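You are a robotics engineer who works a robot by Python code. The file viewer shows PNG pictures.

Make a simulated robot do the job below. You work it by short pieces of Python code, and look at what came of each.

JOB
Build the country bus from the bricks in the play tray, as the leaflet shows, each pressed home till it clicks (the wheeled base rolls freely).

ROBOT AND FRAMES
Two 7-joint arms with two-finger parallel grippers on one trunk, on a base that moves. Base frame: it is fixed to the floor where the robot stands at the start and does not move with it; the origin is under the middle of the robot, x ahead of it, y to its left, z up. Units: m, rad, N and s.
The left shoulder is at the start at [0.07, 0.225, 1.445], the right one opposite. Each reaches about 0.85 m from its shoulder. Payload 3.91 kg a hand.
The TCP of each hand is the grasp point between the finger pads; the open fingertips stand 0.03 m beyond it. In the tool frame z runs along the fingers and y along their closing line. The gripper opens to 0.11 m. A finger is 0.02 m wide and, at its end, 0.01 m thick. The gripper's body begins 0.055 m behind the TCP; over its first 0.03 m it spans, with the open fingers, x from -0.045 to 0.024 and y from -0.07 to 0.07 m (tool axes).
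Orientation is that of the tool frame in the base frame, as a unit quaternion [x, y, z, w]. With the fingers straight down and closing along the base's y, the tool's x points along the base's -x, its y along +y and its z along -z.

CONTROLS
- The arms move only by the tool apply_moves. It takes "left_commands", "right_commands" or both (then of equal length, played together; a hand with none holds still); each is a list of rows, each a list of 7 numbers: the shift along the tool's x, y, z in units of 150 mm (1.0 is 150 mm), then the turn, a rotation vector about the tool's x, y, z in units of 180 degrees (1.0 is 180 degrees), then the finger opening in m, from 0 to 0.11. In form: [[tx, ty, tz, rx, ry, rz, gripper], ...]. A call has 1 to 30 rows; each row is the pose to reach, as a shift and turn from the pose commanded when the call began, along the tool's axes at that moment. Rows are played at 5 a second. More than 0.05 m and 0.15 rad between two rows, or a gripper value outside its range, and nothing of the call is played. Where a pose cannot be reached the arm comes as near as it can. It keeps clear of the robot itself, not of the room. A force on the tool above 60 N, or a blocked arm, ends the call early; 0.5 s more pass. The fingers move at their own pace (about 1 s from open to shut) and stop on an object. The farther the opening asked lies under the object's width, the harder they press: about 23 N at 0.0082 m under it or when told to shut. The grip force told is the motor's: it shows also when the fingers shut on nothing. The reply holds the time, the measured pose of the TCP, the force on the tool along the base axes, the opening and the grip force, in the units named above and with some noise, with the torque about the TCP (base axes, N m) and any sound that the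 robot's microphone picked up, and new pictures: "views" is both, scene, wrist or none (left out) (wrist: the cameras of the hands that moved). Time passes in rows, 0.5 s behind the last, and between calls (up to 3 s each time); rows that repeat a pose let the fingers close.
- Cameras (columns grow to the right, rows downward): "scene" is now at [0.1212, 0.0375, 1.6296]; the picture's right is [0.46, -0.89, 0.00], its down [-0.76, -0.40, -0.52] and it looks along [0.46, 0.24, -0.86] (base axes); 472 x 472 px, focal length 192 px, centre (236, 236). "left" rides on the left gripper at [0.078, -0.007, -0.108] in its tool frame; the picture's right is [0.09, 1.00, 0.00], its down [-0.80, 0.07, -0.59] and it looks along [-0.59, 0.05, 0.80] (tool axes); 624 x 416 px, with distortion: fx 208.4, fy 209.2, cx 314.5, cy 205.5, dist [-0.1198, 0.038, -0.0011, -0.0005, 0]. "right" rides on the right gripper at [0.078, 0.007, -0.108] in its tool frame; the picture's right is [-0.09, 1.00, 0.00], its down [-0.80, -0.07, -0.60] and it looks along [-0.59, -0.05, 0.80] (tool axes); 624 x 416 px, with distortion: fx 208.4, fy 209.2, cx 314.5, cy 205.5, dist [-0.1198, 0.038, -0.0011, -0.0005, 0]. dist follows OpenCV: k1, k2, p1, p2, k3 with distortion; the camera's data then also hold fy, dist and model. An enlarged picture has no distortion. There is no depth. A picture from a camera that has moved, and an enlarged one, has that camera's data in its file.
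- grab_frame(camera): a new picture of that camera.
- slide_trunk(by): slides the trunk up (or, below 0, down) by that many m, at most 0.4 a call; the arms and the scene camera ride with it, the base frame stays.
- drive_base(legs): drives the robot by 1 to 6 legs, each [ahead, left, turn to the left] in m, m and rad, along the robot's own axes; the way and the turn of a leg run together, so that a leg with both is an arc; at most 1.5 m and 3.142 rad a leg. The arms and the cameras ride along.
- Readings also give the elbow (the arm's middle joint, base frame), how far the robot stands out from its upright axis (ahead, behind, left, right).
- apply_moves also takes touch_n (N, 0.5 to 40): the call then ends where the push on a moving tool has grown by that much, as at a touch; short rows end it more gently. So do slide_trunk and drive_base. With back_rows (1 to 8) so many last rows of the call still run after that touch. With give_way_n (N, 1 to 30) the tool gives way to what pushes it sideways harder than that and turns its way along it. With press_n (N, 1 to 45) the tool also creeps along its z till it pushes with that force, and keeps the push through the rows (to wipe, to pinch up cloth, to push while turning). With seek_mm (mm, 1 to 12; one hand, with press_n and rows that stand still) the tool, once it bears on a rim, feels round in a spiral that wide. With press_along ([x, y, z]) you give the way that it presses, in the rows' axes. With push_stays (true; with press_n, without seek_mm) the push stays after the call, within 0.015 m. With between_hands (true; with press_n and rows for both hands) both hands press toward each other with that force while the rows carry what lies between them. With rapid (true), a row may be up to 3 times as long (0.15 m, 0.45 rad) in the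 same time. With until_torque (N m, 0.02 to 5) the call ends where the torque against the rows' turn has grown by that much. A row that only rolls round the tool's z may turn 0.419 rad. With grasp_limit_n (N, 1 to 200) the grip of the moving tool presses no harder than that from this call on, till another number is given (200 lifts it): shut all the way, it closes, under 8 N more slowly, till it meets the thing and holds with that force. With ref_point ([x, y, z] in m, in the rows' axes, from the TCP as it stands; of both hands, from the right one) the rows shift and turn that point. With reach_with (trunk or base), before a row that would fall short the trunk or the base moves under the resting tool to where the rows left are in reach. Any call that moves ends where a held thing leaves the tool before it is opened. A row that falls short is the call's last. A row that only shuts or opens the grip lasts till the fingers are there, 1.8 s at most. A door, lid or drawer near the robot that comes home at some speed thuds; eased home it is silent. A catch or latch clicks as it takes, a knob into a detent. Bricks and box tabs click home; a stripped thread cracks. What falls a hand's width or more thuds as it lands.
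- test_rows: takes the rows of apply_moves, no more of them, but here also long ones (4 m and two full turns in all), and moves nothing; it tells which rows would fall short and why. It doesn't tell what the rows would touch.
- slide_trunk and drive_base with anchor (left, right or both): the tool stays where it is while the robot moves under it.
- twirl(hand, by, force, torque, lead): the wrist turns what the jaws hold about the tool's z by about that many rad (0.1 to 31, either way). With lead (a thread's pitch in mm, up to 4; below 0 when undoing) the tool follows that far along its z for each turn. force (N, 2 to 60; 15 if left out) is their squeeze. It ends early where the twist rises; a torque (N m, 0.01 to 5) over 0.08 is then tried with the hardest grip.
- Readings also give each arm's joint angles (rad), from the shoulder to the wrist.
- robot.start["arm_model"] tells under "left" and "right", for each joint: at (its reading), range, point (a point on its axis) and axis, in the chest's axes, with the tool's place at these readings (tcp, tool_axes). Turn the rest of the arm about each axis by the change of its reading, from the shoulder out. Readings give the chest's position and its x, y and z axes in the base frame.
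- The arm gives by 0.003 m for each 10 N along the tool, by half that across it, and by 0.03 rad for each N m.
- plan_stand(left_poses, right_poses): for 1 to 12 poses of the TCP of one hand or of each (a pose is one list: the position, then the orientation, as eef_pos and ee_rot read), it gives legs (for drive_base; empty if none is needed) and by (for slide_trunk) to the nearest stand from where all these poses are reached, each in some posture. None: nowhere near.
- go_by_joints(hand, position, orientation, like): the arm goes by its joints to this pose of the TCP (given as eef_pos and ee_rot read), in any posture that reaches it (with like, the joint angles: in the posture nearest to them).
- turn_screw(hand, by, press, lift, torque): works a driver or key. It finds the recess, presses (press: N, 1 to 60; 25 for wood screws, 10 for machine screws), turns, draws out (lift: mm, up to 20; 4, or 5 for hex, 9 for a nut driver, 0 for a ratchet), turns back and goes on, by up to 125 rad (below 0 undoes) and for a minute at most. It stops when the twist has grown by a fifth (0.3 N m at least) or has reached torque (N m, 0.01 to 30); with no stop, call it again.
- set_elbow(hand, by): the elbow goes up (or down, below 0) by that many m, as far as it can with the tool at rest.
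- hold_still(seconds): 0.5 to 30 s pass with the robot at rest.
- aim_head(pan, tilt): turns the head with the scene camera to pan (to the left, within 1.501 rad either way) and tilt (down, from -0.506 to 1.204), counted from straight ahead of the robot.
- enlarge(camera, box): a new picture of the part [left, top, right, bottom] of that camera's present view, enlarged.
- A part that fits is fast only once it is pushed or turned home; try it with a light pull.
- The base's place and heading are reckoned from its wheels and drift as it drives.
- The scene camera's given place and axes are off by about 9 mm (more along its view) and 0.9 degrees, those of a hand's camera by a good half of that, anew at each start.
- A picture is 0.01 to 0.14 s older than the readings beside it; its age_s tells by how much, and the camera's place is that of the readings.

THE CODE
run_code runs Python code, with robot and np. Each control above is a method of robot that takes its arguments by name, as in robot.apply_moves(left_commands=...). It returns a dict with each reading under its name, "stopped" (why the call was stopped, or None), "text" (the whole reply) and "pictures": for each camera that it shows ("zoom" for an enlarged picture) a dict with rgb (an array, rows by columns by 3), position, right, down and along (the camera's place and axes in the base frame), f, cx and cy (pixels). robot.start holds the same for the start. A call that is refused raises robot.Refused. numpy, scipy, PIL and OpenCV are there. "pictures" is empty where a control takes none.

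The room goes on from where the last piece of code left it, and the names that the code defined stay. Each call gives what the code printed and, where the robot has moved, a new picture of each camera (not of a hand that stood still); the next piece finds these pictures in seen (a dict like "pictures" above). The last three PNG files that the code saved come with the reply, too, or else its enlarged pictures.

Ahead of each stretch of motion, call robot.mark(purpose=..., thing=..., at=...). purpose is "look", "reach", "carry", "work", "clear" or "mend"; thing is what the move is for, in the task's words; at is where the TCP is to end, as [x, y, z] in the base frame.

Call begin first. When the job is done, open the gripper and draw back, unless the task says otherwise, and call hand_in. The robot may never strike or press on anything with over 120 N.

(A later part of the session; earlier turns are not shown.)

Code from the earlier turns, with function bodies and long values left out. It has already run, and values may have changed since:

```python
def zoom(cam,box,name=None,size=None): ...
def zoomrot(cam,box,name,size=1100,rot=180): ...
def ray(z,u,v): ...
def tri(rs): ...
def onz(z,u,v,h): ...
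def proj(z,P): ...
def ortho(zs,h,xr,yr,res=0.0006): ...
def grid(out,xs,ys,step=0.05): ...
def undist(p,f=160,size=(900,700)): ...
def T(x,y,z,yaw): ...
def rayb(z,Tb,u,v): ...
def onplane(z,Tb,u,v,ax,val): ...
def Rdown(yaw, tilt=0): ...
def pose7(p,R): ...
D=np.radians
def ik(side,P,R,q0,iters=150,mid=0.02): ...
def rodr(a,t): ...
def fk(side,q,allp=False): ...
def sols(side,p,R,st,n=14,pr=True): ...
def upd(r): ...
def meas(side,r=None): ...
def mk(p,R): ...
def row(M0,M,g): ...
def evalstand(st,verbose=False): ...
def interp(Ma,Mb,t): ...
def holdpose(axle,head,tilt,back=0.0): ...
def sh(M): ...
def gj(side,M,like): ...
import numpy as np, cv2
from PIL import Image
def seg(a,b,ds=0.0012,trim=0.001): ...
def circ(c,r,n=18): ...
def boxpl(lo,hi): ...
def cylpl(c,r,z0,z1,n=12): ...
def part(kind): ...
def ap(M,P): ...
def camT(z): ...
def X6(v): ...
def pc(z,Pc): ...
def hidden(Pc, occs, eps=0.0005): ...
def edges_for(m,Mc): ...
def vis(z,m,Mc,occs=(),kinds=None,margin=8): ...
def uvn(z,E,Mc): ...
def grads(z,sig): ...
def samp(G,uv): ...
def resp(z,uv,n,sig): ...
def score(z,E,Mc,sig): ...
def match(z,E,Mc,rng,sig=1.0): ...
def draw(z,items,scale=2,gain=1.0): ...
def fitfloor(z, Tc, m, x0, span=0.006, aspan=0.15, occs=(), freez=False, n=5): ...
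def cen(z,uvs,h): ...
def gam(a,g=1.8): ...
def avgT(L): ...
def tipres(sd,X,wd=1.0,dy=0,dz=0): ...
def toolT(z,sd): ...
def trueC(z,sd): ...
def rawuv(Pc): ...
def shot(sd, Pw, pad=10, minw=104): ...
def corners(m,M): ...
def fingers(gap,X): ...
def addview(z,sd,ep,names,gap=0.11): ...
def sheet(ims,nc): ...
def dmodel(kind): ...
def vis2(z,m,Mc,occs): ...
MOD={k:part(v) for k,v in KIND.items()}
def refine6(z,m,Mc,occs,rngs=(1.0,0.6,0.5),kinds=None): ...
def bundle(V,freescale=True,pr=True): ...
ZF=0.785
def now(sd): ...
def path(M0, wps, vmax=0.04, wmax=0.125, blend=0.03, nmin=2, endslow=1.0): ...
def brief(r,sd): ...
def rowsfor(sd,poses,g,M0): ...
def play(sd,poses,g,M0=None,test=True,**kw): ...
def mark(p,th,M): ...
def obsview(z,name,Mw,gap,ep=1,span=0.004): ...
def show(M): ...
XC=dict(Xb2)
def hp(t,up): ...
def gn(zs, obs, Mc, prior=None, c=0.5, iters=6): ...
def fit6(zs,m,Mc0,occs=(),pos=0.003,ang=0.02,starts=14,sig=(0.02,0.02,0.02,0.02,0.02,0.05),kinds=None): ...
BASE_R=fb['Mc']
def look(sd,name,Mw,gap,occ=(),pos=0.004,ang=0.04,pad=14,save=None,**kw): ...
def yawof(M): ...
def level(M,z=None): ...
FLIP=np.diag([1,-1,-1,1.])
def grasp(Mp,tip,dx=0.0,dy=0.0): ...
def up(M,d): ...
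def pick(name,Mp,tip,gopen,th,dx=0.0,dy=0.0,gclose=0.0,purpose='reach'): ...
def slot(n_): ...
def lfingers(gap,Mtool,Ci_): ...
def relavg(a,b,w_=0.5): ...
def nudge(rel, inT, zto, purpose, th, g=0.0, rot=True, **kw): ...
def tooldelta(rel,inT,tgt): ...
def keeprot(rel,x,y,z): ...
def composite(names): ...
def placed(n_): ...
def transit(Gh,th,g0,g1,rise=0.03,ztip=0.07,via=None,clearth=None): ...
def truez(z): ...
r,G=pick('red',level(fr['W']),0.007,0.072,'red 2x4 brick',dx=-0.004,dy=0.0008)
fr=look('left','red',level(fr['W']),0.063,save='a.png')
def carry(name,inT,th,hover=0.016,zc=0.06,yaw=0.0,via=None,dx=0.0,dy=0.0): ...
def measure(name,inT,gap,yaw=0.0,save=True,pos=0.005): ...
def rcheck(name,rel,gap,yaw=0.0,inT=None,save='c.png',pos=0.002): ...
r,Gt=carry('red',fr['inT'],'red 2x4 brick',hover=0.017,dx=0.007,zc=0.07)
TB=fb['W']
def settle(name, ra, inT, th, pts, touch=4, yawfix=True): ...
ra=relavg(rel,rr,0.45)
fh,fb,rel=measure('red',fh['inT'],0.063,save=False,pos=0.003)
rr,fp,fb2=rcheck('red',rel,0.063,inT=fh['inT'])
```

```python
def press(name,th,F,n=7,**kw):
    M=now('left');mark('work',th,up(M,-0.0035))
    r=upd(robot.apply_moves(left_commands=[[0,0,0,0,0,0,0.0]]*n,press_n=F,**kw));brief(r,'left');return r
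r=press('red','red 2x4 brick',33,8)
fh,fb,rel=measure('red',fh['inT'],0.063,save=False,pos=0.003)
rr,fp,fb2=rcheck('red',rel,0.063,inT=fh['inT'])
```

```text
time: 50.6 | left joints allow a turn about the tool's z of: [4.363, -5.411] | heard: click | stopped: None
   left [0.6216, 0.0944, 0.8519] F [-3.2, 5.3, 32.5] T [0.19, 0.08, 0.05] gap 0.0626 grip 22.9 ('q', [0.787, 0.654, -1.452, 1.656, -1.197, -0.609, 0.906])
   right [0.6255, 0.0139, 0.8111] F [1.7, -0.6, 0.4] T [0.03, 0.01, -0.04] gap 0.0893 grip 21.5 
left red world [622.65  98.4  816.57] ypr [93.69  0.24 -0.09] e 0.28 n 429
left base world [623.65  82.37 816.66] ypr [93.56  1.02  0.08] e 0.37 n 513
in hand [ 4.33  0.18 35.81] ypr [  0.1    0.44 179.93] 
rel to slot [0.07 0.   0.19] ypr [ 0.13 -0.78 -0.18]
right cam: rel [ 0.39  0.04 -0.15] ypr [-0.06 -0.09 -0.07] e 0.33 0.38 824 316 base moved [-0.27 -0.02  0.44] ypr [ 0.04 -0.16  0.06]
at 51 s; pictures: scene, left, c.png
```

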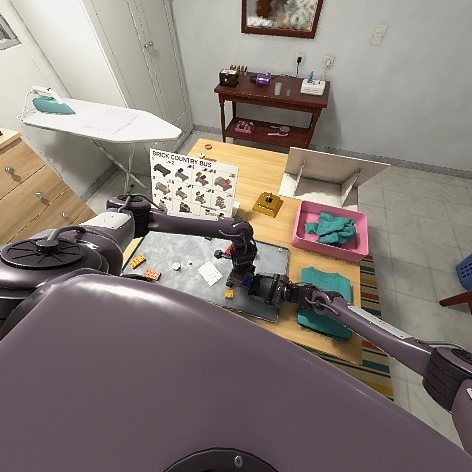

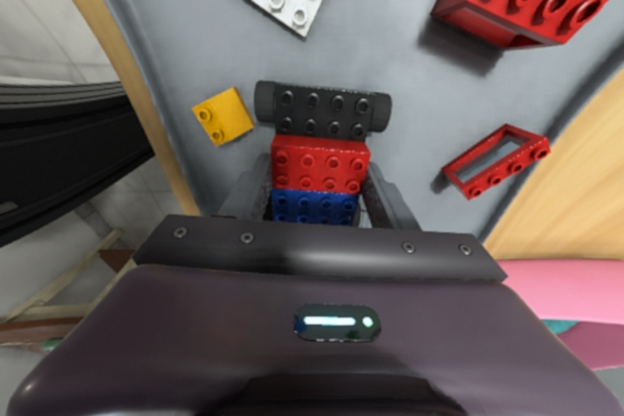

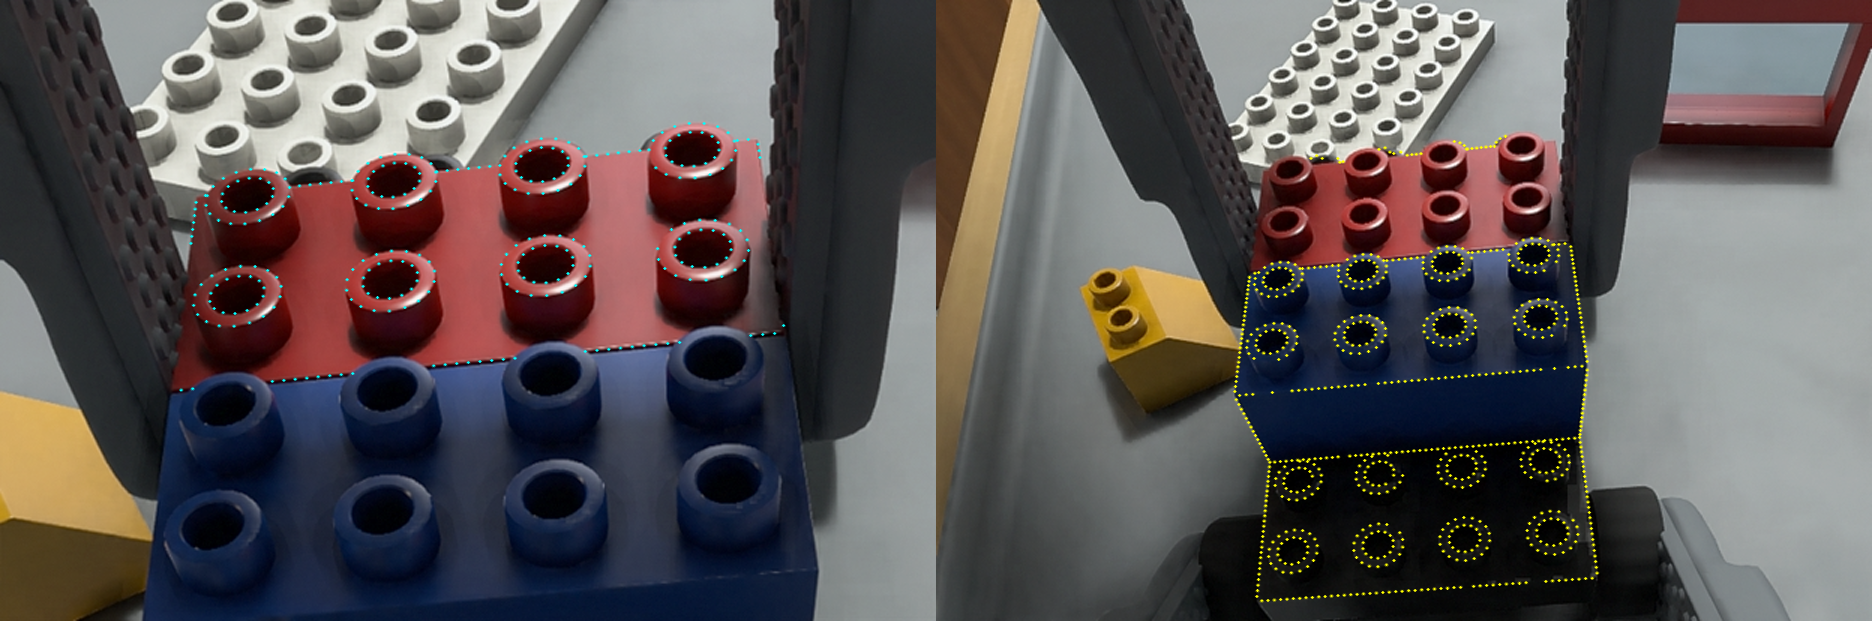

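```python
placed('red');TB=level(fb['W'])
M0=now('left')
def tp(s,z,lean=0,yaw=0,y=0): # tool pose with fingertips at height z over the deck
    M=TB@T(s,y,z,yaw)@X6([0,0,0,0,lean,0])@T(0,0,0.03,0)@FLIP;return M
for nm,L in (('deck',[tp(s,0.006) for s in np.arange(-0.04,-0.075,-0.004)]),('hover',[tp(s,0.025) for s in np.arange(-0.04,-0.075,-0.004)]),('win',[tp(s,0.04) for s in np.arange(-0.04,-0.075,-0.004)]),('high',[tp(s,0.07) for s in np.arange(-0.04,-0.075,-0.004)]),
  ('lamp',[tp(0.056,0.008,0,D(90),0.028),tp(0.056,0.008,0,D(90),-0.028)]),('lampb',[tp(0.056,0.008,0,D(-89),0.028),tp(0.056,0.008,0,D(-89),-0.028)])):
    print(nm,robot.test_rows(left_commands=rowsfor('left',L,0.07,M0))['text'])
Cr=trueC(robot.grab_frame(camera='right')['pictures']['right'],'right');print('right cam in bus frame',ap(np.linalg.inv(TB),Cr[:3,3]))
```

```text
deck every row is in reach
hover every row is in reach
win every row is in reach
high every row is in reach
lamp every row is in reach
lampb every row is in reach
right cam in bus frame [[-0.1218 -0.0118  0.1098]]
at 51 s; pictures: scene
```

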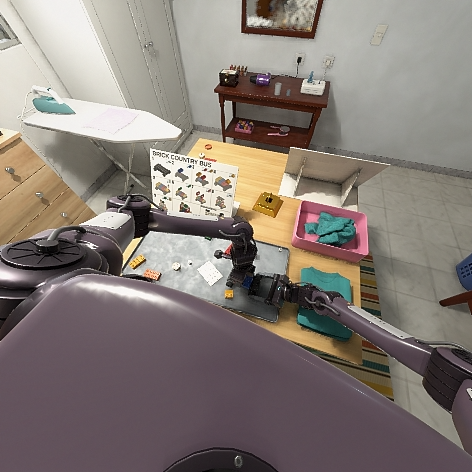

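```python
for z_ in (0.006,0.025,0.045,0.07):
    ss=np.arange(-0.05,-0.14,-0.005)
    t=robot.test_rows(left_commands=rowsfor('left',[tp(s,z_) for s in ss],0.07,M0))['text'];print(z_,t[:200])
z=zoom('scene',[210,225,310,325],'a.png',1200)
Image.fromarray(robot.grab_frame(camera='right')['pictures']['right']['rgb']).resize((1248,832),Image.LANCZOS).save('b.png')
```

```text
0.006 left hand would fall short: row 14, 15, 16, 17, 18 (row 14: the arm would meet the other arm; short by 0.007 m and 0.0 rad; the last pose is in reach with the trunk moved by -0.05 m; with reach_with t
0.025 every row is in reach
0.045 every row is in reach
0.07 every row is in reach
at 51 s; pictures: scene, a.png, b.png
```

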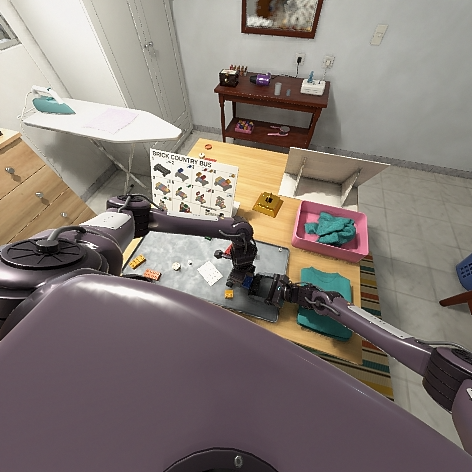

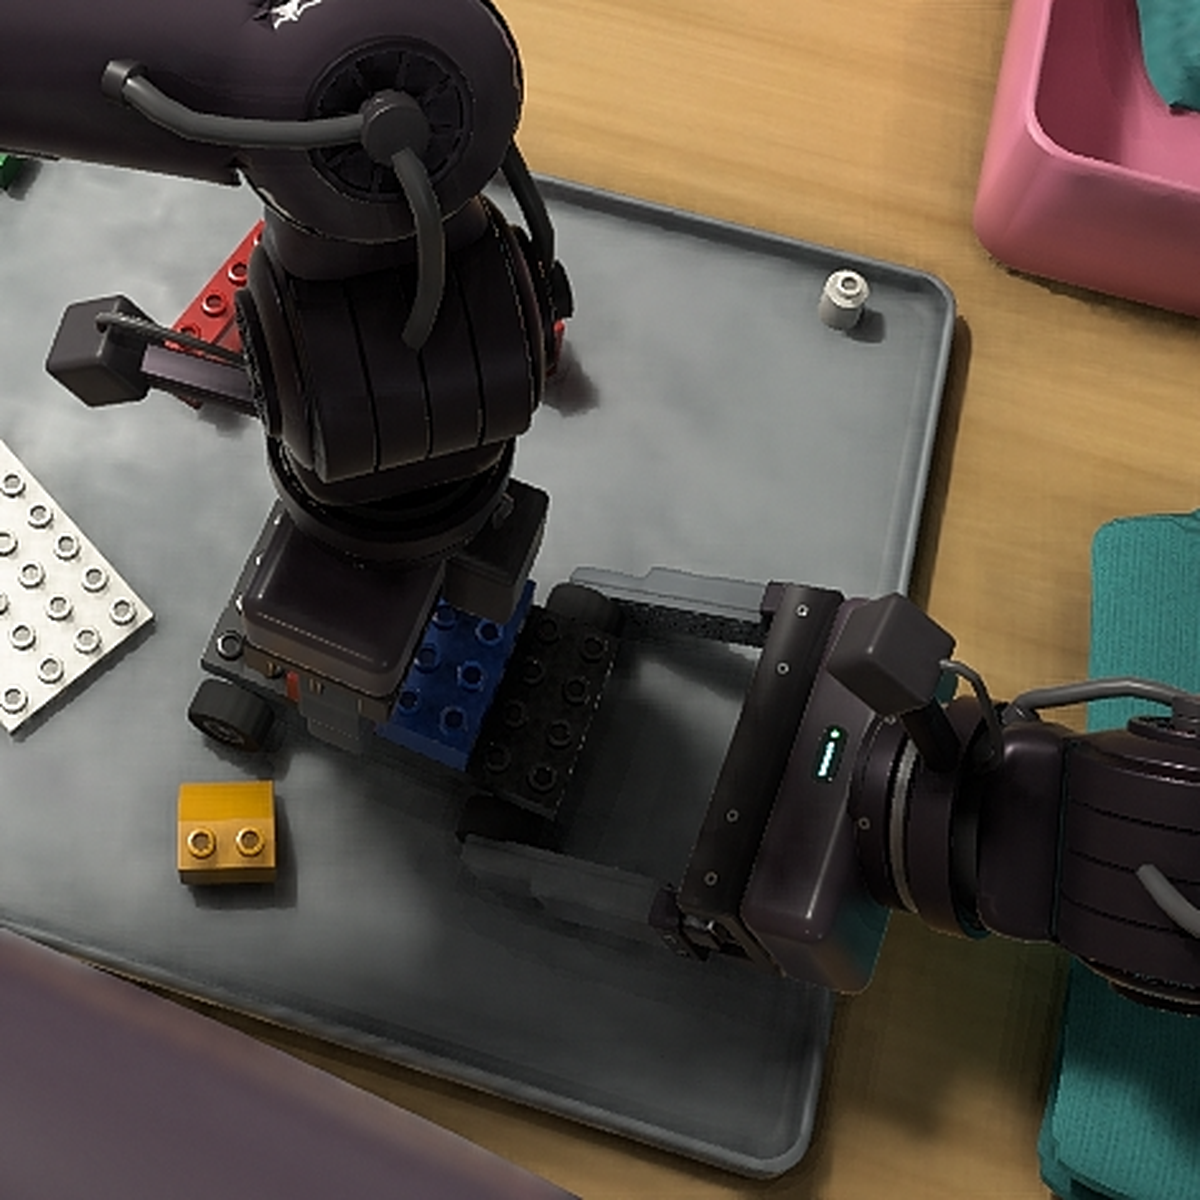

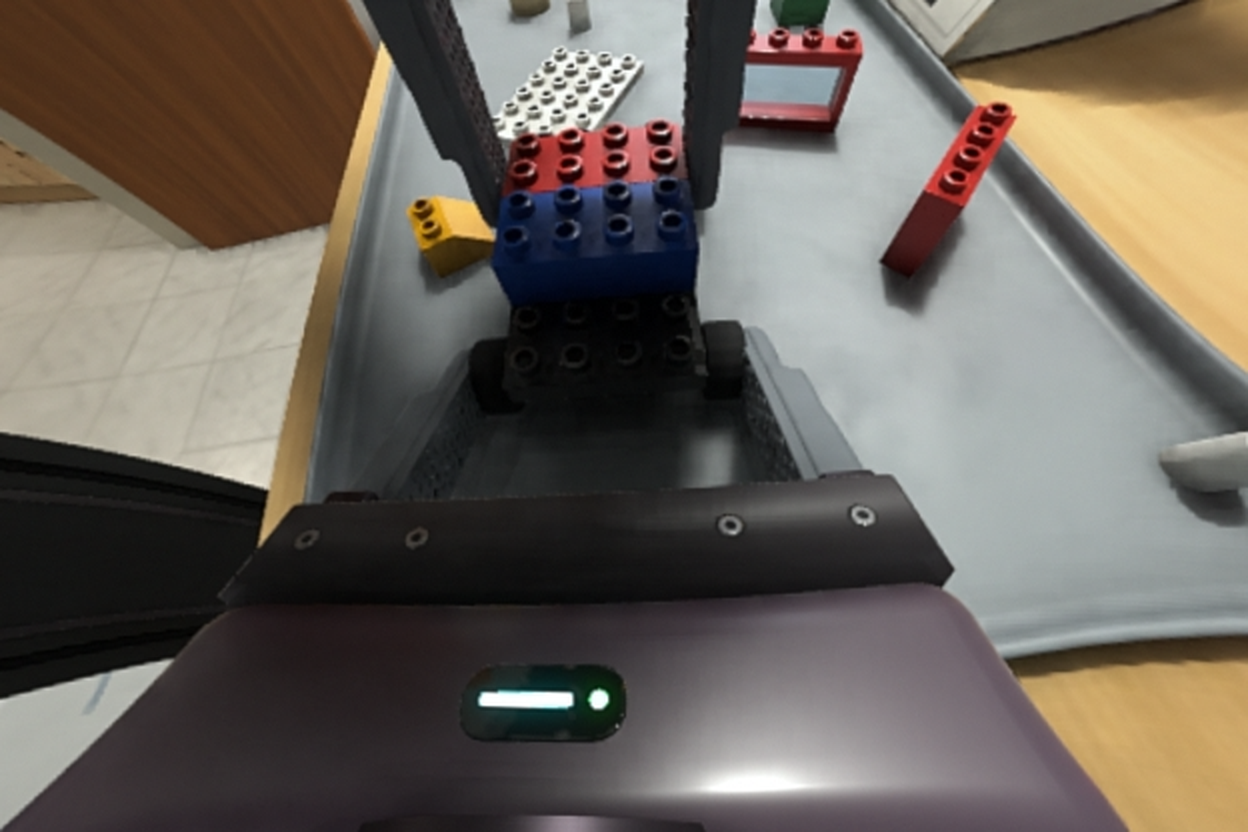

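```python
def release(th,g):
    M=now('left');mark('clear',th,up(M,0.04))
    r=upd(robot.apply_moves(left_commands=[[0,0,0,0,0,0,g]]));brief(r,'left');return r
release('red 2x4 brick',0.074)
Ma=T(0.4845,0.5385,0.7838,D(74.2))
Gh=grasp(Ma,0.042,dx=0.003)
r=transit(Gh,'amber 2x4 brick',0.074,0.074)
fa=look('left','amber',Ma,0.074,save='a.png');print(show(fa['inT']),show(np.linalg.inv(Gh)@now('left')))
```

```text
time: 52.5 | left joints allow a turn about the tool's z of: [4.363, -2.269] | stopped: None
   left [0.6213, 0.0941, 0.852] F [0.4, -0.5, 0.5] T [0.01, 0.01, -0.02] gap 0.0738 grip 0.0 ('q', [0.784, 0.66, -1.452, 1.665, -1.194, -0.613, 0.906])
   right [0.6254, 0.0142, 0.8114] F [0.1, -0.1, 0.3] T [-0.01, -0.01, 0.07] gap 0.0893 grip 22.1 
time: 56.6 | left joints allow a turn about the tool's z of: [2.618, -3.316] | stopped: None
   left [0.4788, 0.5412, 0.8438] F [-0.1, -0.2, 0.4] T [0.01, -0.03, -0.01] gap 0.0738 grip 0.0 ('q', [0.471, 1.576, -1.52, 1.489, -0.539, 0.072, -0.316])
   right [0.6257, 0.0144, 0.8115] F [-0.6, 0.2, -0.5] T [0.0, -0.03, 0.05] gap 0.0893 grip 21.5 
left amber world [485.04 536.   785.36] ypr [73.89  0.27  0.04] e 0.22 n 493
[-2.71  5.46 59.95] ypr [  0.59  -0.38 179.85] [-2.69 -4.08 10.48] ypr [-0.28  0.11  0.19]
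at 57 s; pictures: scene, left, a.png
```

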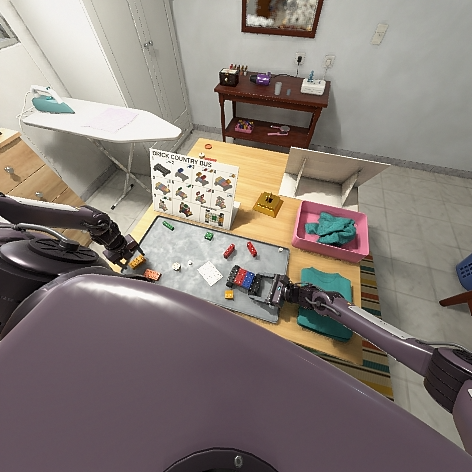

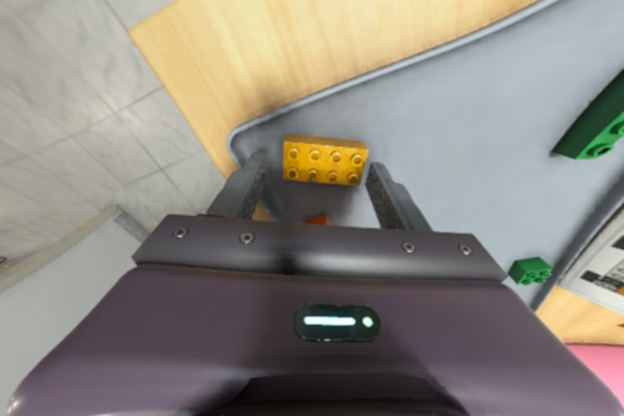

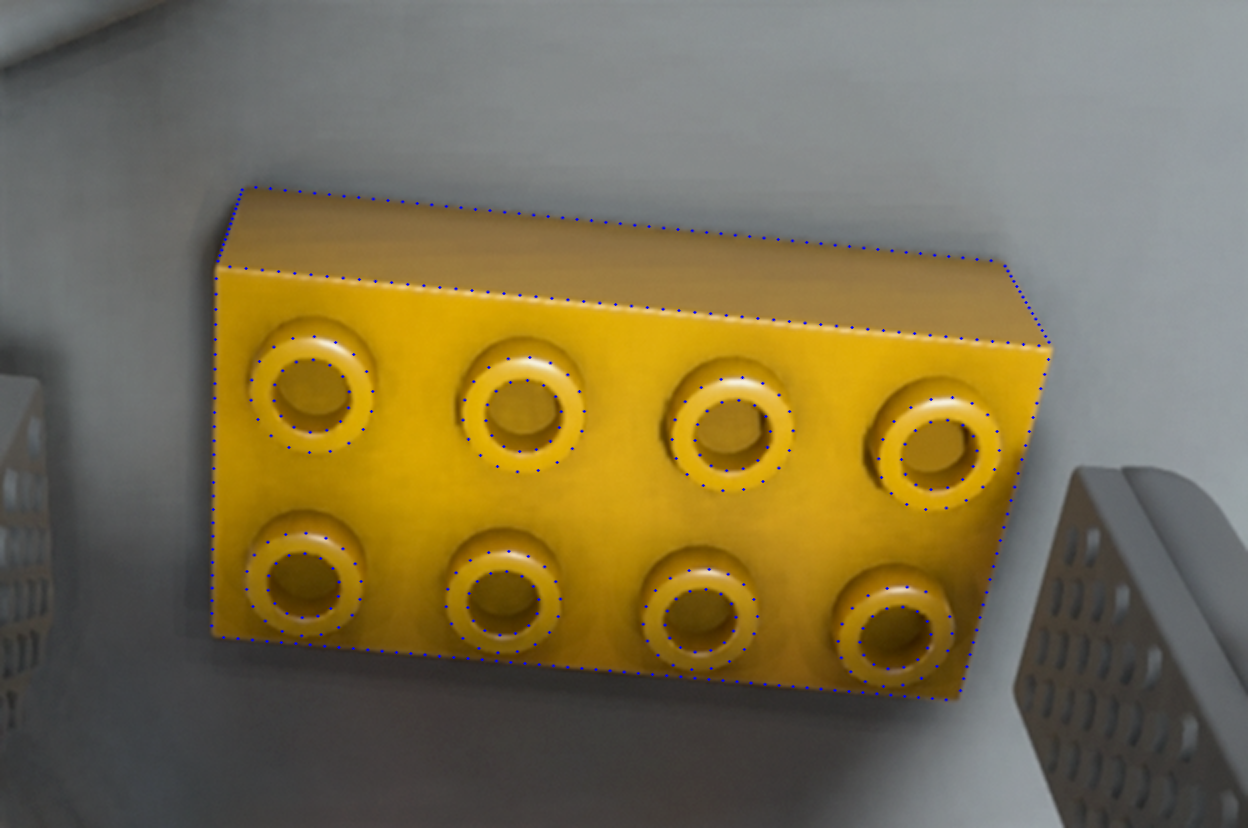

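```python
r,G=pick('amber',level(fa['W']),0.0075,0.074,'amber 2x4 brick',dx=0.003)
fa=look('left','amber',level(fa['W']),0.063);print(show(fa['inT']),show(np.linalg.inv(G)@now('left')))
if r['stopped'] is None and r['left_finger_gap']>0.06 and fa['e']<0.5:
    r,Gt=carry('amber',fa['inT'],'amber 2x4 brick',hover=0.032,dx=0.0,zc=0.075)
    fh,fb,rel=measure('amber',fa['inT'],0.063);TB=level(fb['W']);print(show(np.linalg.inv(Gt)@now('left')))
    rr,fp,fb2=rcheck('amber',rel,0.063,inT=fh['inT'])
```

```text
time: 58.1 | left joints allow a turn about the tool's z of: [2.618, -3.316] | stopped: None
   left [0.4842, 0.5373, 0.8226] F [0.3, 0.4, 0.6] T [0.02, 0.01, 0.02] gap 0.0738 grip 0.0 ('q', [0.459, 1.504, -1.527, 1.415, -0.518, 0.073, -0.326])
   right [0.6257, 0.0145, 0.8116] F [-0.1, 0.1, -0.8] T [-0.02, -0.02, 0.0] gap 0.0893 grip 21.7 
time: 59.1 | left joints allow a turn about the tool's z of: [2.618, -3.316] | stopped: None
   left [0.4844, 0.5371, 0.8226] F [0.0, 0.2, -1.0] T [-0.05, 0.0, 0.01] gap 0.0628 grip 23.2 ('q', [0.457, 1.506, -1.527, 1.414, -0.513, 0.08, -0.325])
   right [0.6257, 0.0144, 0.8115] F [-0.5, 0.1, -0.4] T [0.0, -0.01, 0.04] gap 0.0893 grip 22.4 
left amber world [486.61 535.25 784.67] ypr [73.99  0.27 -0.32] e 0.23 n 440
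[-2.26  0.18 38.49] ypr [  0.1   -0.26 179.97] [-1.02  1.33 -0.3 ] ypr [-0.2  -0.01 -0.3 ]
time: 63.0 | left joints allow a turn about the tool's z of: [4.712, -1.745] | stopped: None
   left [0.6247, 0.0375, 0.8853] F [-0.3, -0.2, -1.4] T [0.01, 0.01, 0.0] gap 0.0628 grip 23.3 ('q', [1.068, 0.469, -1.726, 1.677, -1.236, -0.475, 1.22])
   right [0.6259, 0.0136, 0.8114] F [0.5, 0.1, 0.2] T [-0.01, -0.01, -0.06] gap 0.0893 grip 21.7 
left amber world [625.22  35.72 846.54] ypr [93.18 -0.35 -0.14] e 0.24 n 440
left base world [623.37  82.84 816.48] ypr [93.57  0.14  0.02] e 0.35 n 979
in hand [-2.26  0.2  38.41] ypr [  0.    -0.18 179.77] 
rel to slot [ 0.78  1.09 29.95] ypr [-0.39 -0.48 -0.16]
[ 1.16 -1.29  2.19] ypr [0.48 0.27 0.06]
right cam: rel [ 1.18  1.09 30.05] ypr [-0.35 -0.56 -0.06] e 0.28 0.36 484 422 base moved [-0.22  0.02  0.36] ypr [ 0.01 -0.12  0.11]
at 63 s; pictures: scene, left, a.png, b.png, c.png
```

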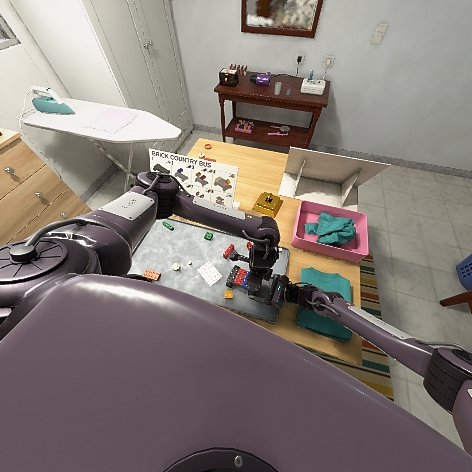

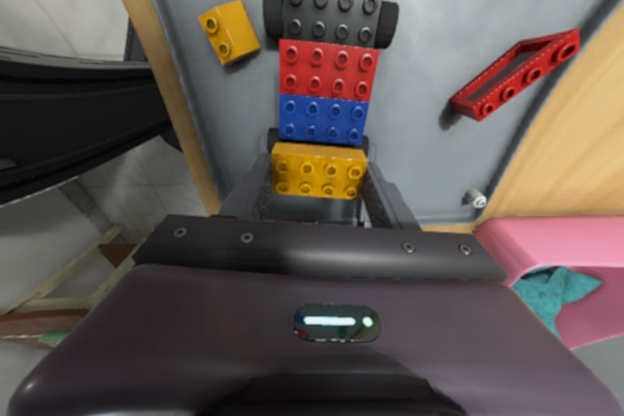

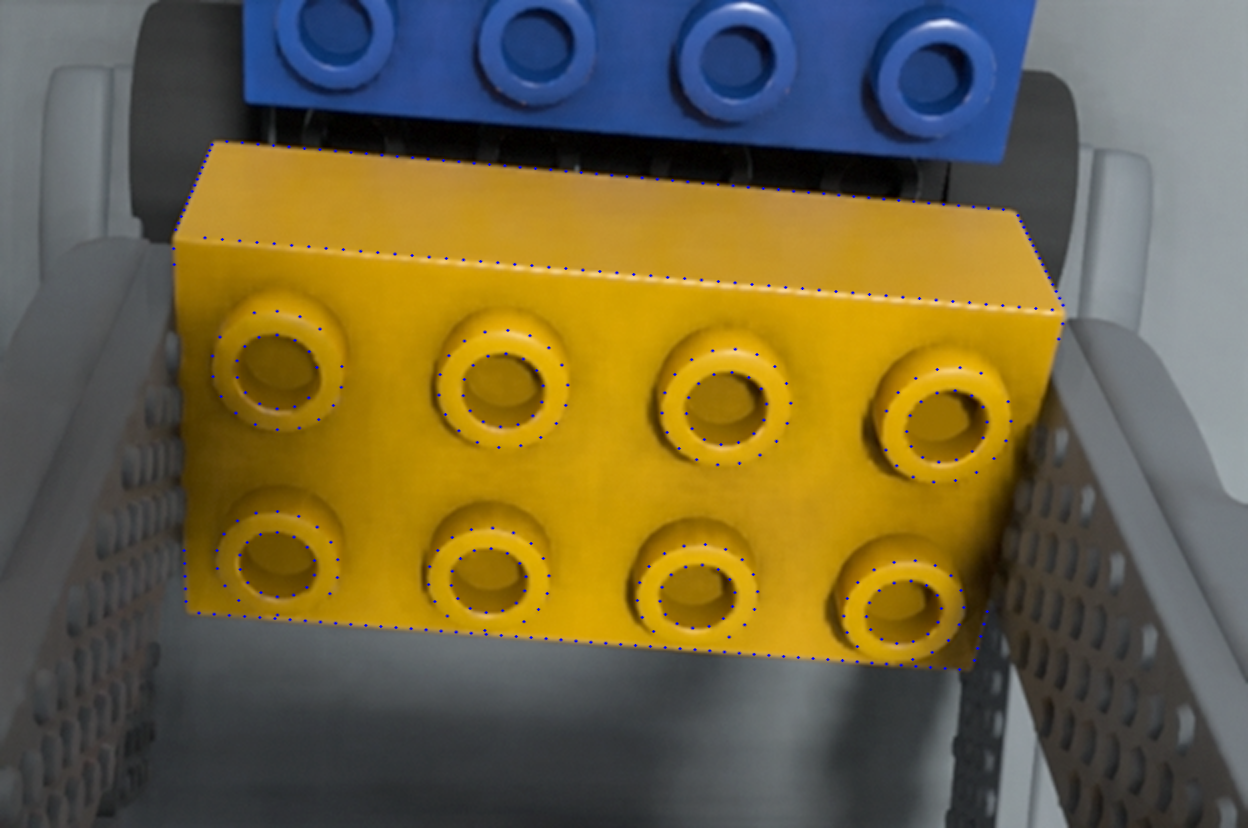

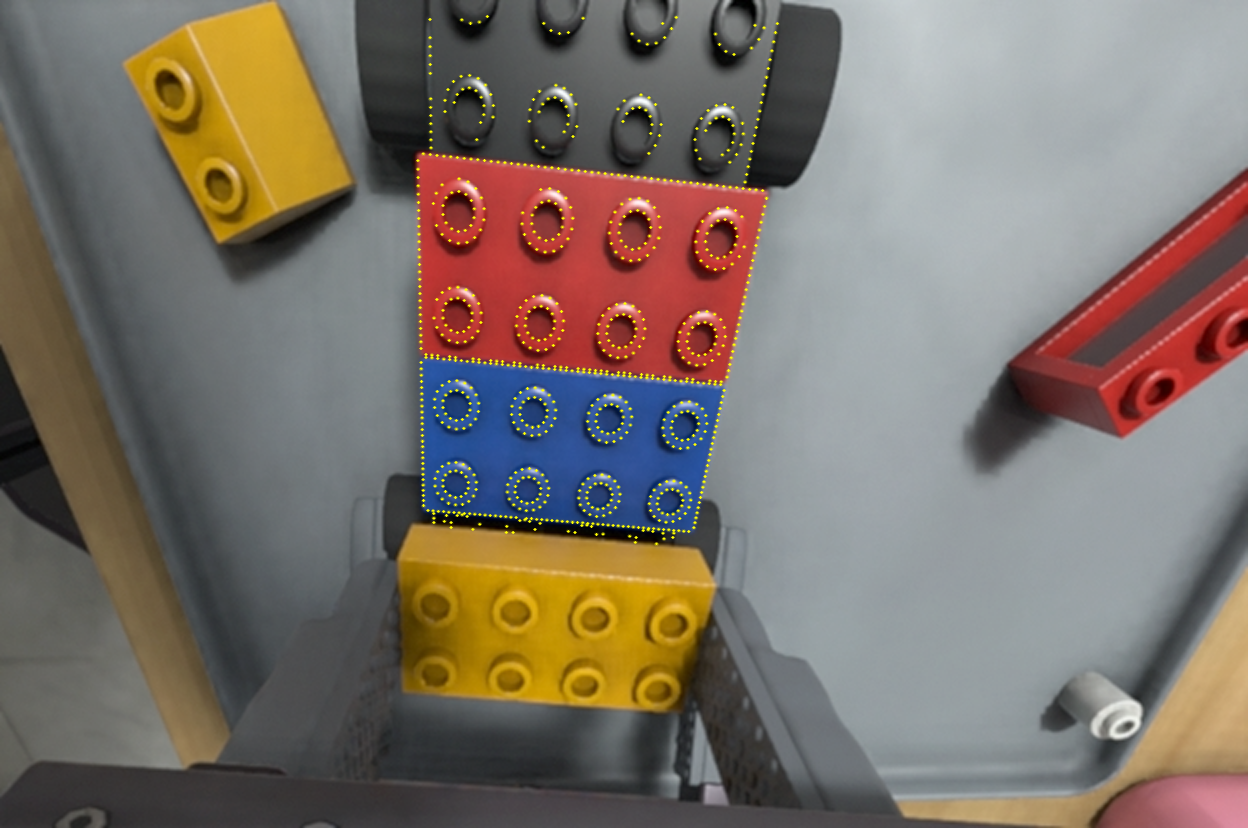

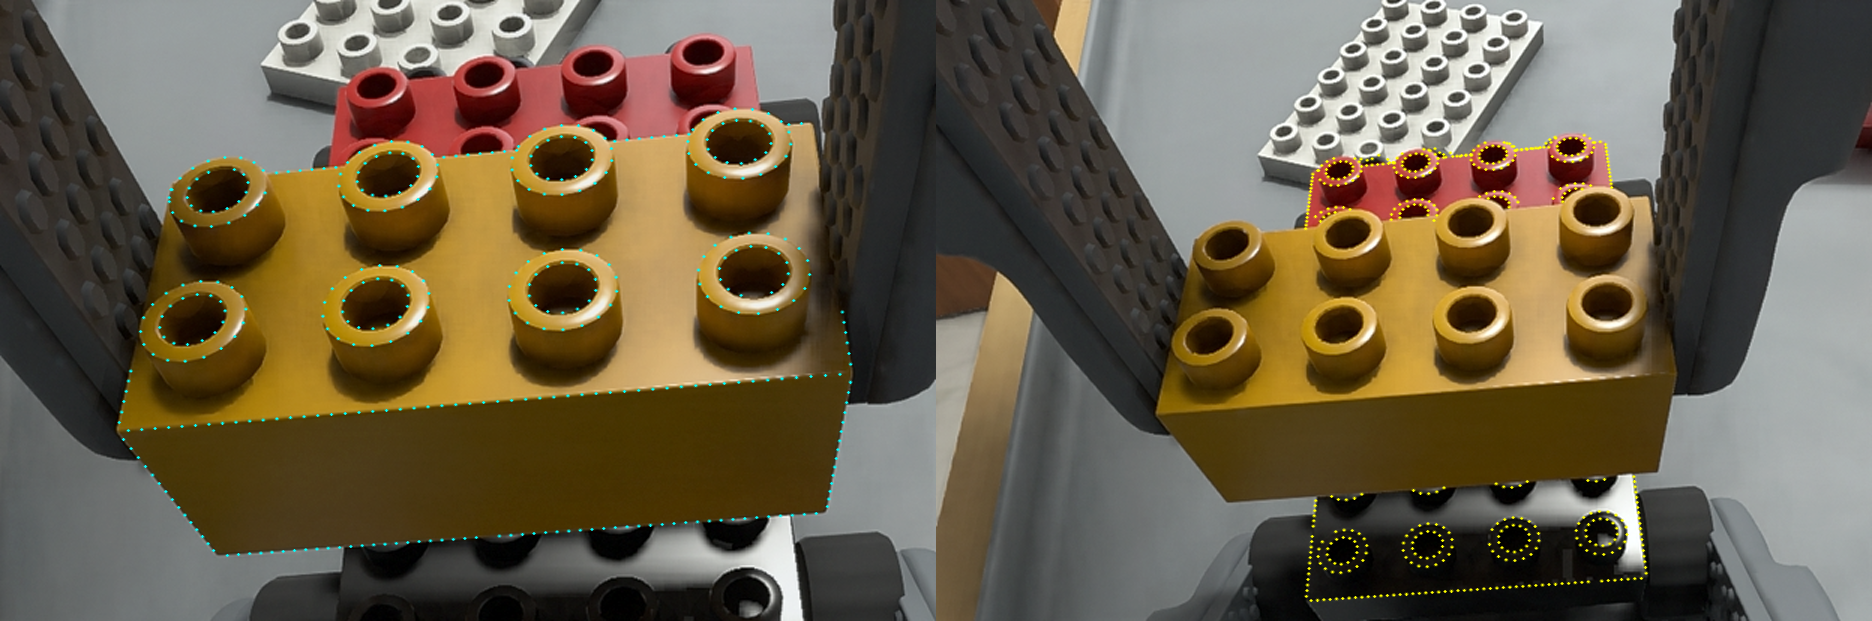

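```python
ra=relavg(rel,rr,0.4)
r=settle('amber',ra,fh['inT'],'amber 2x4 brick',[(-0.001,0,0.0255),(-0.0015,0,0.021),(-0.0015,0,0.0165),(-0.001,0,0.012),(-0.0003,0,0.008),(0,0,0.0055),(0,0,0.0037),(0,0,0.002),(0,0,0.0005),(0,0,-0.001),(0,0,-0.002)])
fh,fb,rel=measure('amber',fh['inT'],0.063,save=False,pos=0.003)
rr,fp,fb2=rcheck('amber',rel,0.063,inT=fh['inT'])
z=zoom('scene',[225,240,305,320],'a.png',1000)
```

```text
time: 65.4 | left joints allow a turn about the tool's z of: [4.538, -2.094] | stopped in row 10 (left hand): the force on the tool changed by as much as was asked; the commanded pose now lies on the row's line, as far along as the tool got | stopped: stopped in row 10 (left hand): the force on the tool changed by as much as was asked; the commanded pose now lies on the row's line, as far along as the tool got
   left [0.6233, 0.0363, 0.8582] F [-0.7, 0.5, 0.9] T [0.0, -0.03, -0.02] gap 0.0628 grip 22.4 ('q', [1.042, 0.454, -1.766, 1.607, -1.147, -0.471, 1.162])
   right [0.6263, 0.014, 0.8094] F [0.6, -1.1, 0.1] T [0.0, 0.04, -0.05] gap 0.0893 grip 21.8 
left amber world [626.61  34.11 819.83] ypr [93.7   0.32 -0.04] e 0.31 n 400
left base world [623.49  82.14 816.77] ypr [93.7   0.02  0.09] e 0.31 n 911
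in hand [-2.29  0.2  38.52] ypr [ -0.    -0.13 179.78] 
rel to slot [-0.13 -0.01  3.04] ypr [-0.    0.3  -0.13]
right cam: rel [0.08 0.04 3.31] ypr [0.02 0.33 0.12] e 0.23 0.33 744 437 base moved [-0.37 -0.06  0.61] ypr [ 0.04 -0.21  0.06]
at 65 s; pictures: scene, left, c.png, a.png
```

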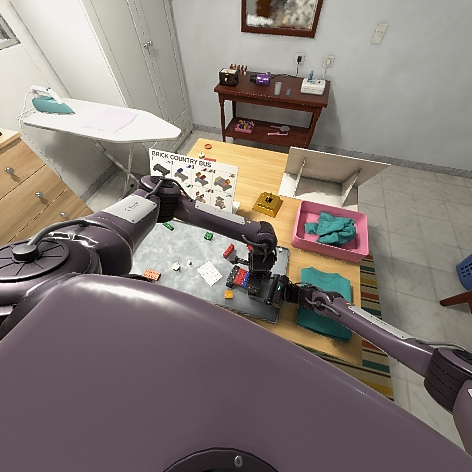

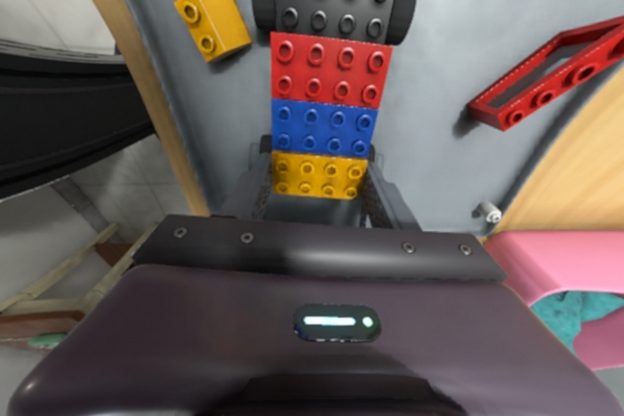

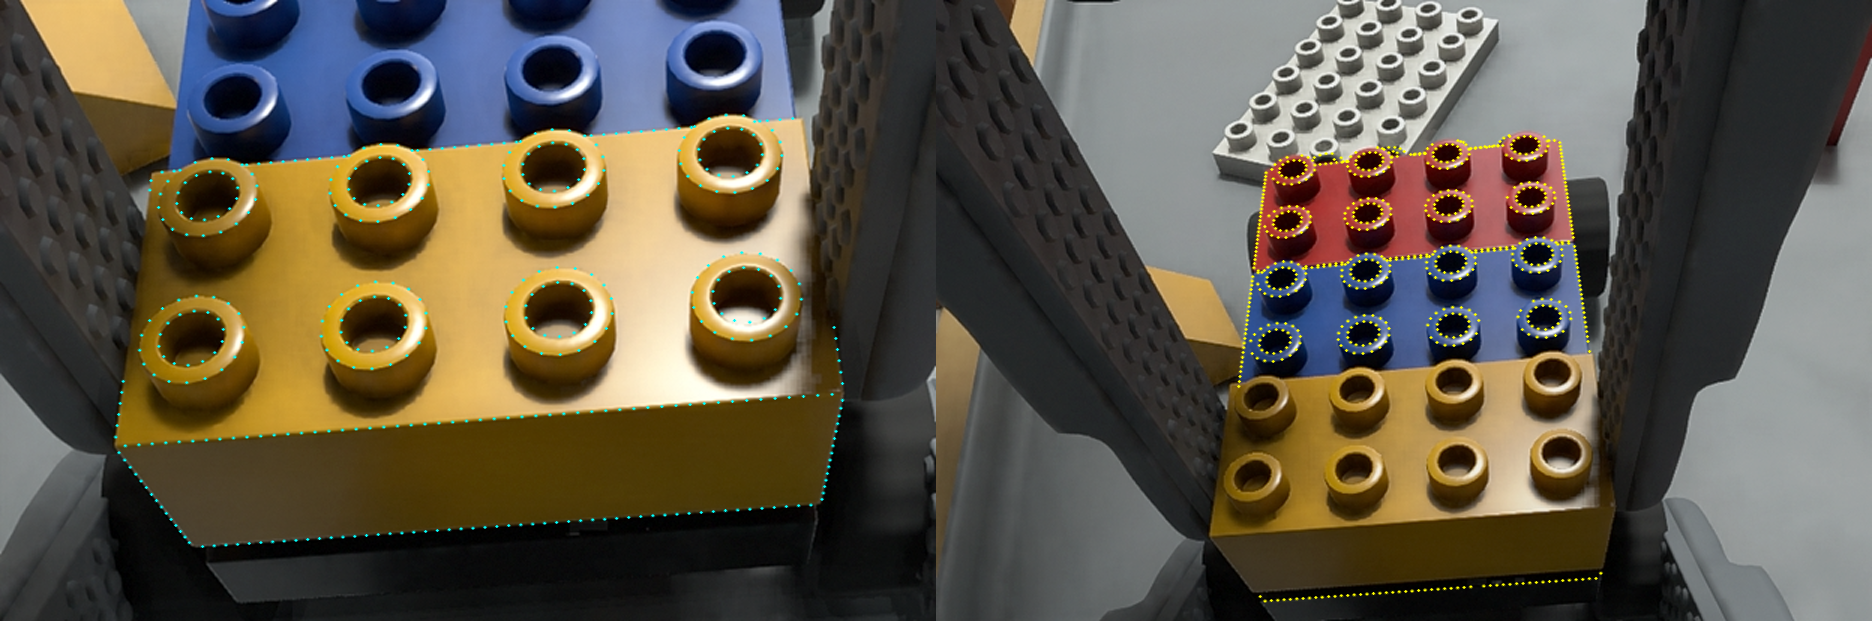

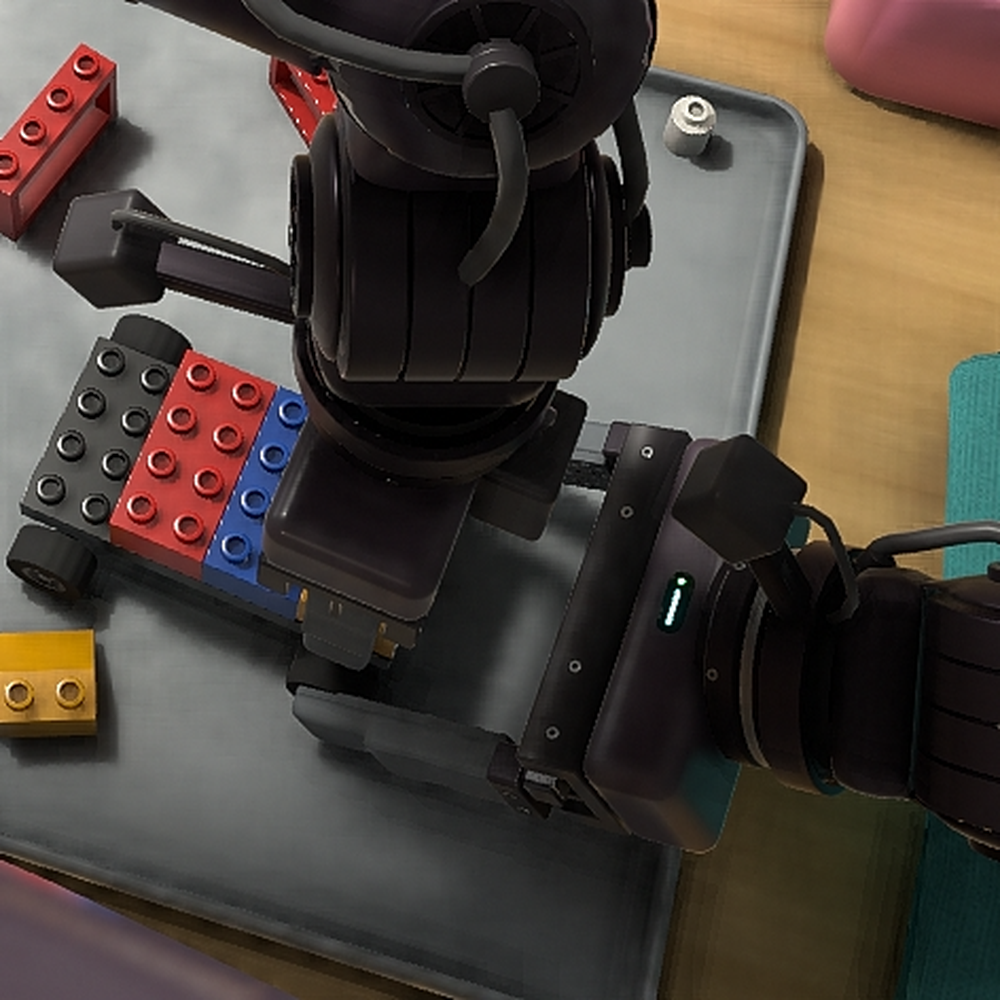

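```python
r=press('amber','amber 2x4 brick',33,8)
fh,fb,rel=measure('amber',fh['inT'],0.063,save=False,pos=0.003)
rr,fp,fb2=rcheck('amber',rel,0.063,inT=fh['inT'])
```

```text
time: 67.2 | left joints allow a turn about the tool's z of: [4.538, -5.236] | heard: click | stopped: None
   left [0.6253, 0.0363, 0.8513] F [-2.6, 4.2, 32.8] T [0.21, 0.06, 0.06] gap 0.0628 grip 22.9 ('q', [1.03, 0.442, -1.768, 1.58, -1.133, -0.471, 1.143])
   right [0.6263, 0.0139, 0.8094] F [2.2, -0.8, 0.0] T [-0.03, 0.02, 0.0] gap 0.0893 grip 21.9 
left amber world [626.55  32.86 815.55] ypr [93.83 -0.54 -0.28] e 0.41 n 396
left base world [623.27  81.12 817.19] ypr [93.73 -0.72  0.02] e 0.32 n 904
in hand [-2.13  0.24 36.42] ypr [ -0.05   0.52 179.64] 
rel to slot [-0.39 -0.13 -1.03] ypr [ 0.1   0.18 -0.3 ]
right cam: rel [ 0.33  0.03 -0.52] ypr [ 0.11 -0.49  0.08] e 0.29 0.43 518 382 base moved [-0.99 -0.1   1.5 ] ypr [-0.03 -0.73 -0.03]
at 67 s; pictures: scene, left, c.png
```

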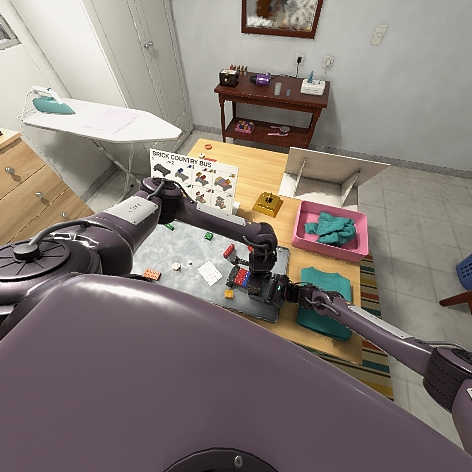

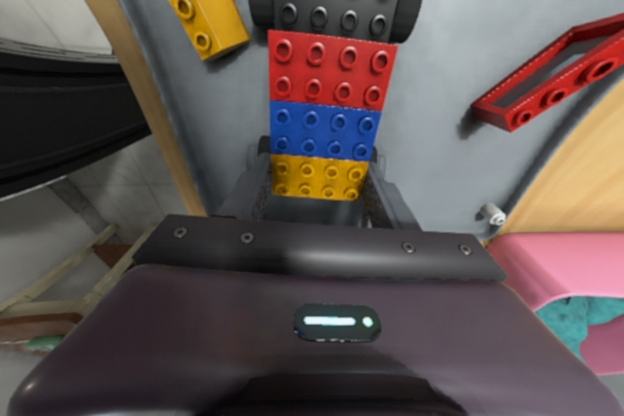

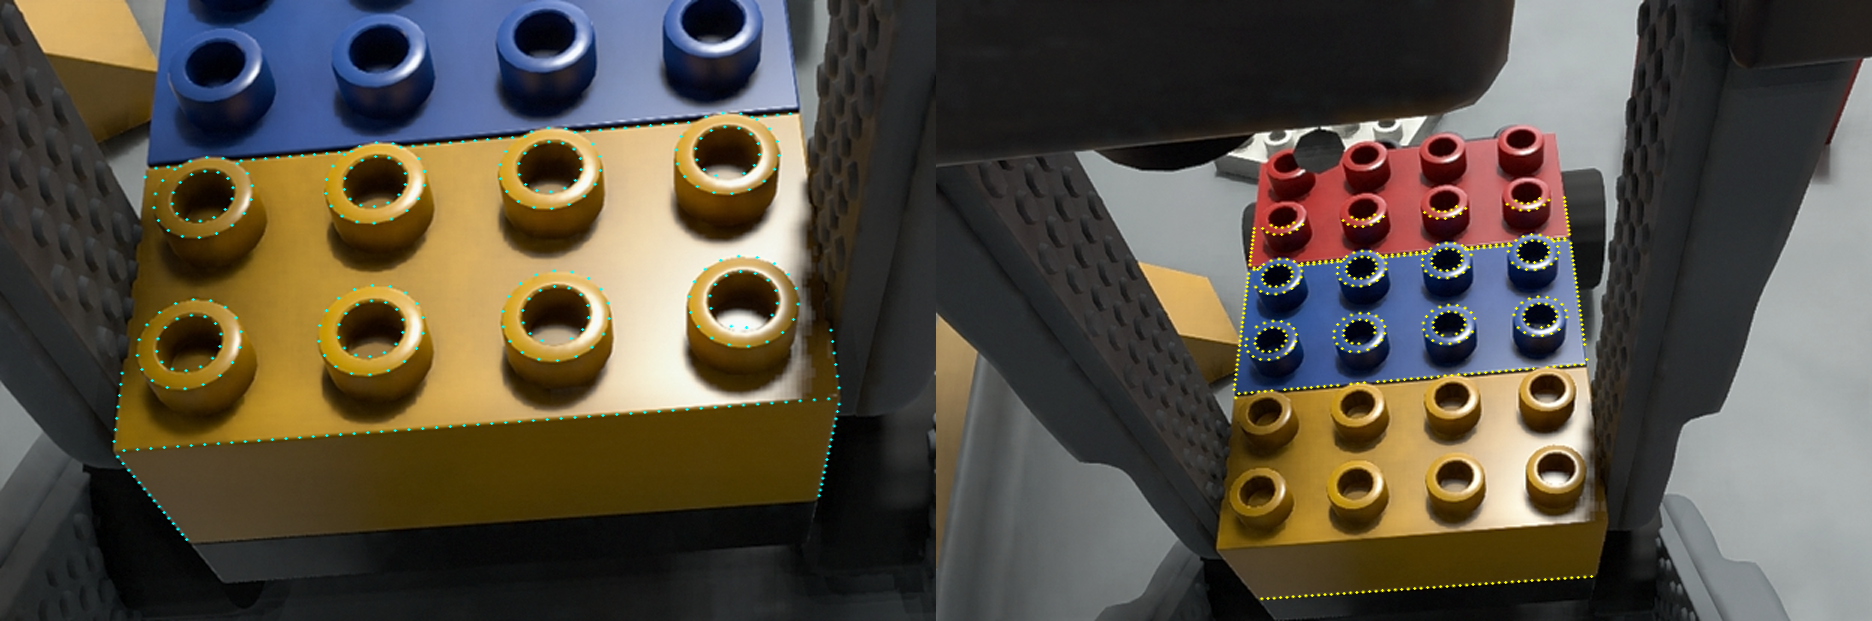

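```python
placed('amber')
release('amber 2x4 brick',0.070)
Ms=T(0.5452,0.112,0.7845,D(29.5))
Gh=grasp(Ms,0.038,dx=-0.003)
r=transit(Gh,'amber slope',0.070,0.044,rise=0.03,ztip=0.075)
fs=look('left','slope',Ms,0.044,[('base',TB)],save='a.png');print(show(fs['inT']),show(np.linalg.inv(Gh)@now('left')))
def busR(save='c.png'):
    p=robot.grab_frame(camera='right')['pictures']['right'];Tc=trueC(p,'right');Wb=Tc@BASE_R
    zb=shot('right',corners(MOD['base'],Wb),10)
    f_=fit6(zb,MOD['base'],BASE_R,[fingers(0.092,XC['right'])],0.001,0.005,4,sig=(0.002,0.002,0.002,0.01,0.01,0.01))
    print('bus from right: e',f_['e'],f_['n'],'moved',show(np.linalg.inv(BASE_R)@f_['Mc']))
    if save: Image.fromarray(draw(zb,[(f_['obs'][0][0],f_['Mc'],(255,255,255))],2,1.2)).save(save)
    return f_
f_=busR()
```

```text
time: 69.7 | left joints allow a turn about the tool's z of: [4.538, -2.094] | stopped: None
   left [0.6255, 0.0368, 0.8512] F [-0.6, 1.1, -0.1] T [0.02, -0.01, 0.0] gap 0.0693 grip 0.0 ('q', [1.028, 0.45, -1.766, 1.592, -1.129, -0.476, 1.143])
   right [0.6264, 0.0138, 0.8097] F [0.7, 0.3, 0.0] T [0.01, -0.02, -0.02] gap 0.0893 grip 21.7 
time: 72.5 | left joints allow a turn about the tool's z of: [3.316, -6.283] | heard: pop | stopped: None
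   left [0.5403, 0.1118, 0.8384] F [-0.3, 0.0, 1.1] T [-0.01, -0.03, 0.03] gap 0.0438 grip 0.1 ('q', [1.105, 0.686, -2.058, 1.894, -0.909, -0.564, 0.049])
   right [0.6265, 0.0141, 0.8097] F [0.7, 0.7, 0.1] T [-0.02, -0.03, -0.02] gap 0.0893 grip 22.1 
left slope world [544.55 113.09 784.82] ypr [29.04  0.52 -0.27] e 0.29 n 222
[ 3.52  0.61 55.2 ] ypr [  0.55  -0.56 179.5 ] [-0.59 -1.66 12.49] ypr [-0.09  0.04  0.23]
bus from right: e 0.37 1026 moved [-0.06  0.01  0.28] ypr [-0.28  0.03 -0.05]
at 73 s; pictures: scene, left, a.png, c.png
```

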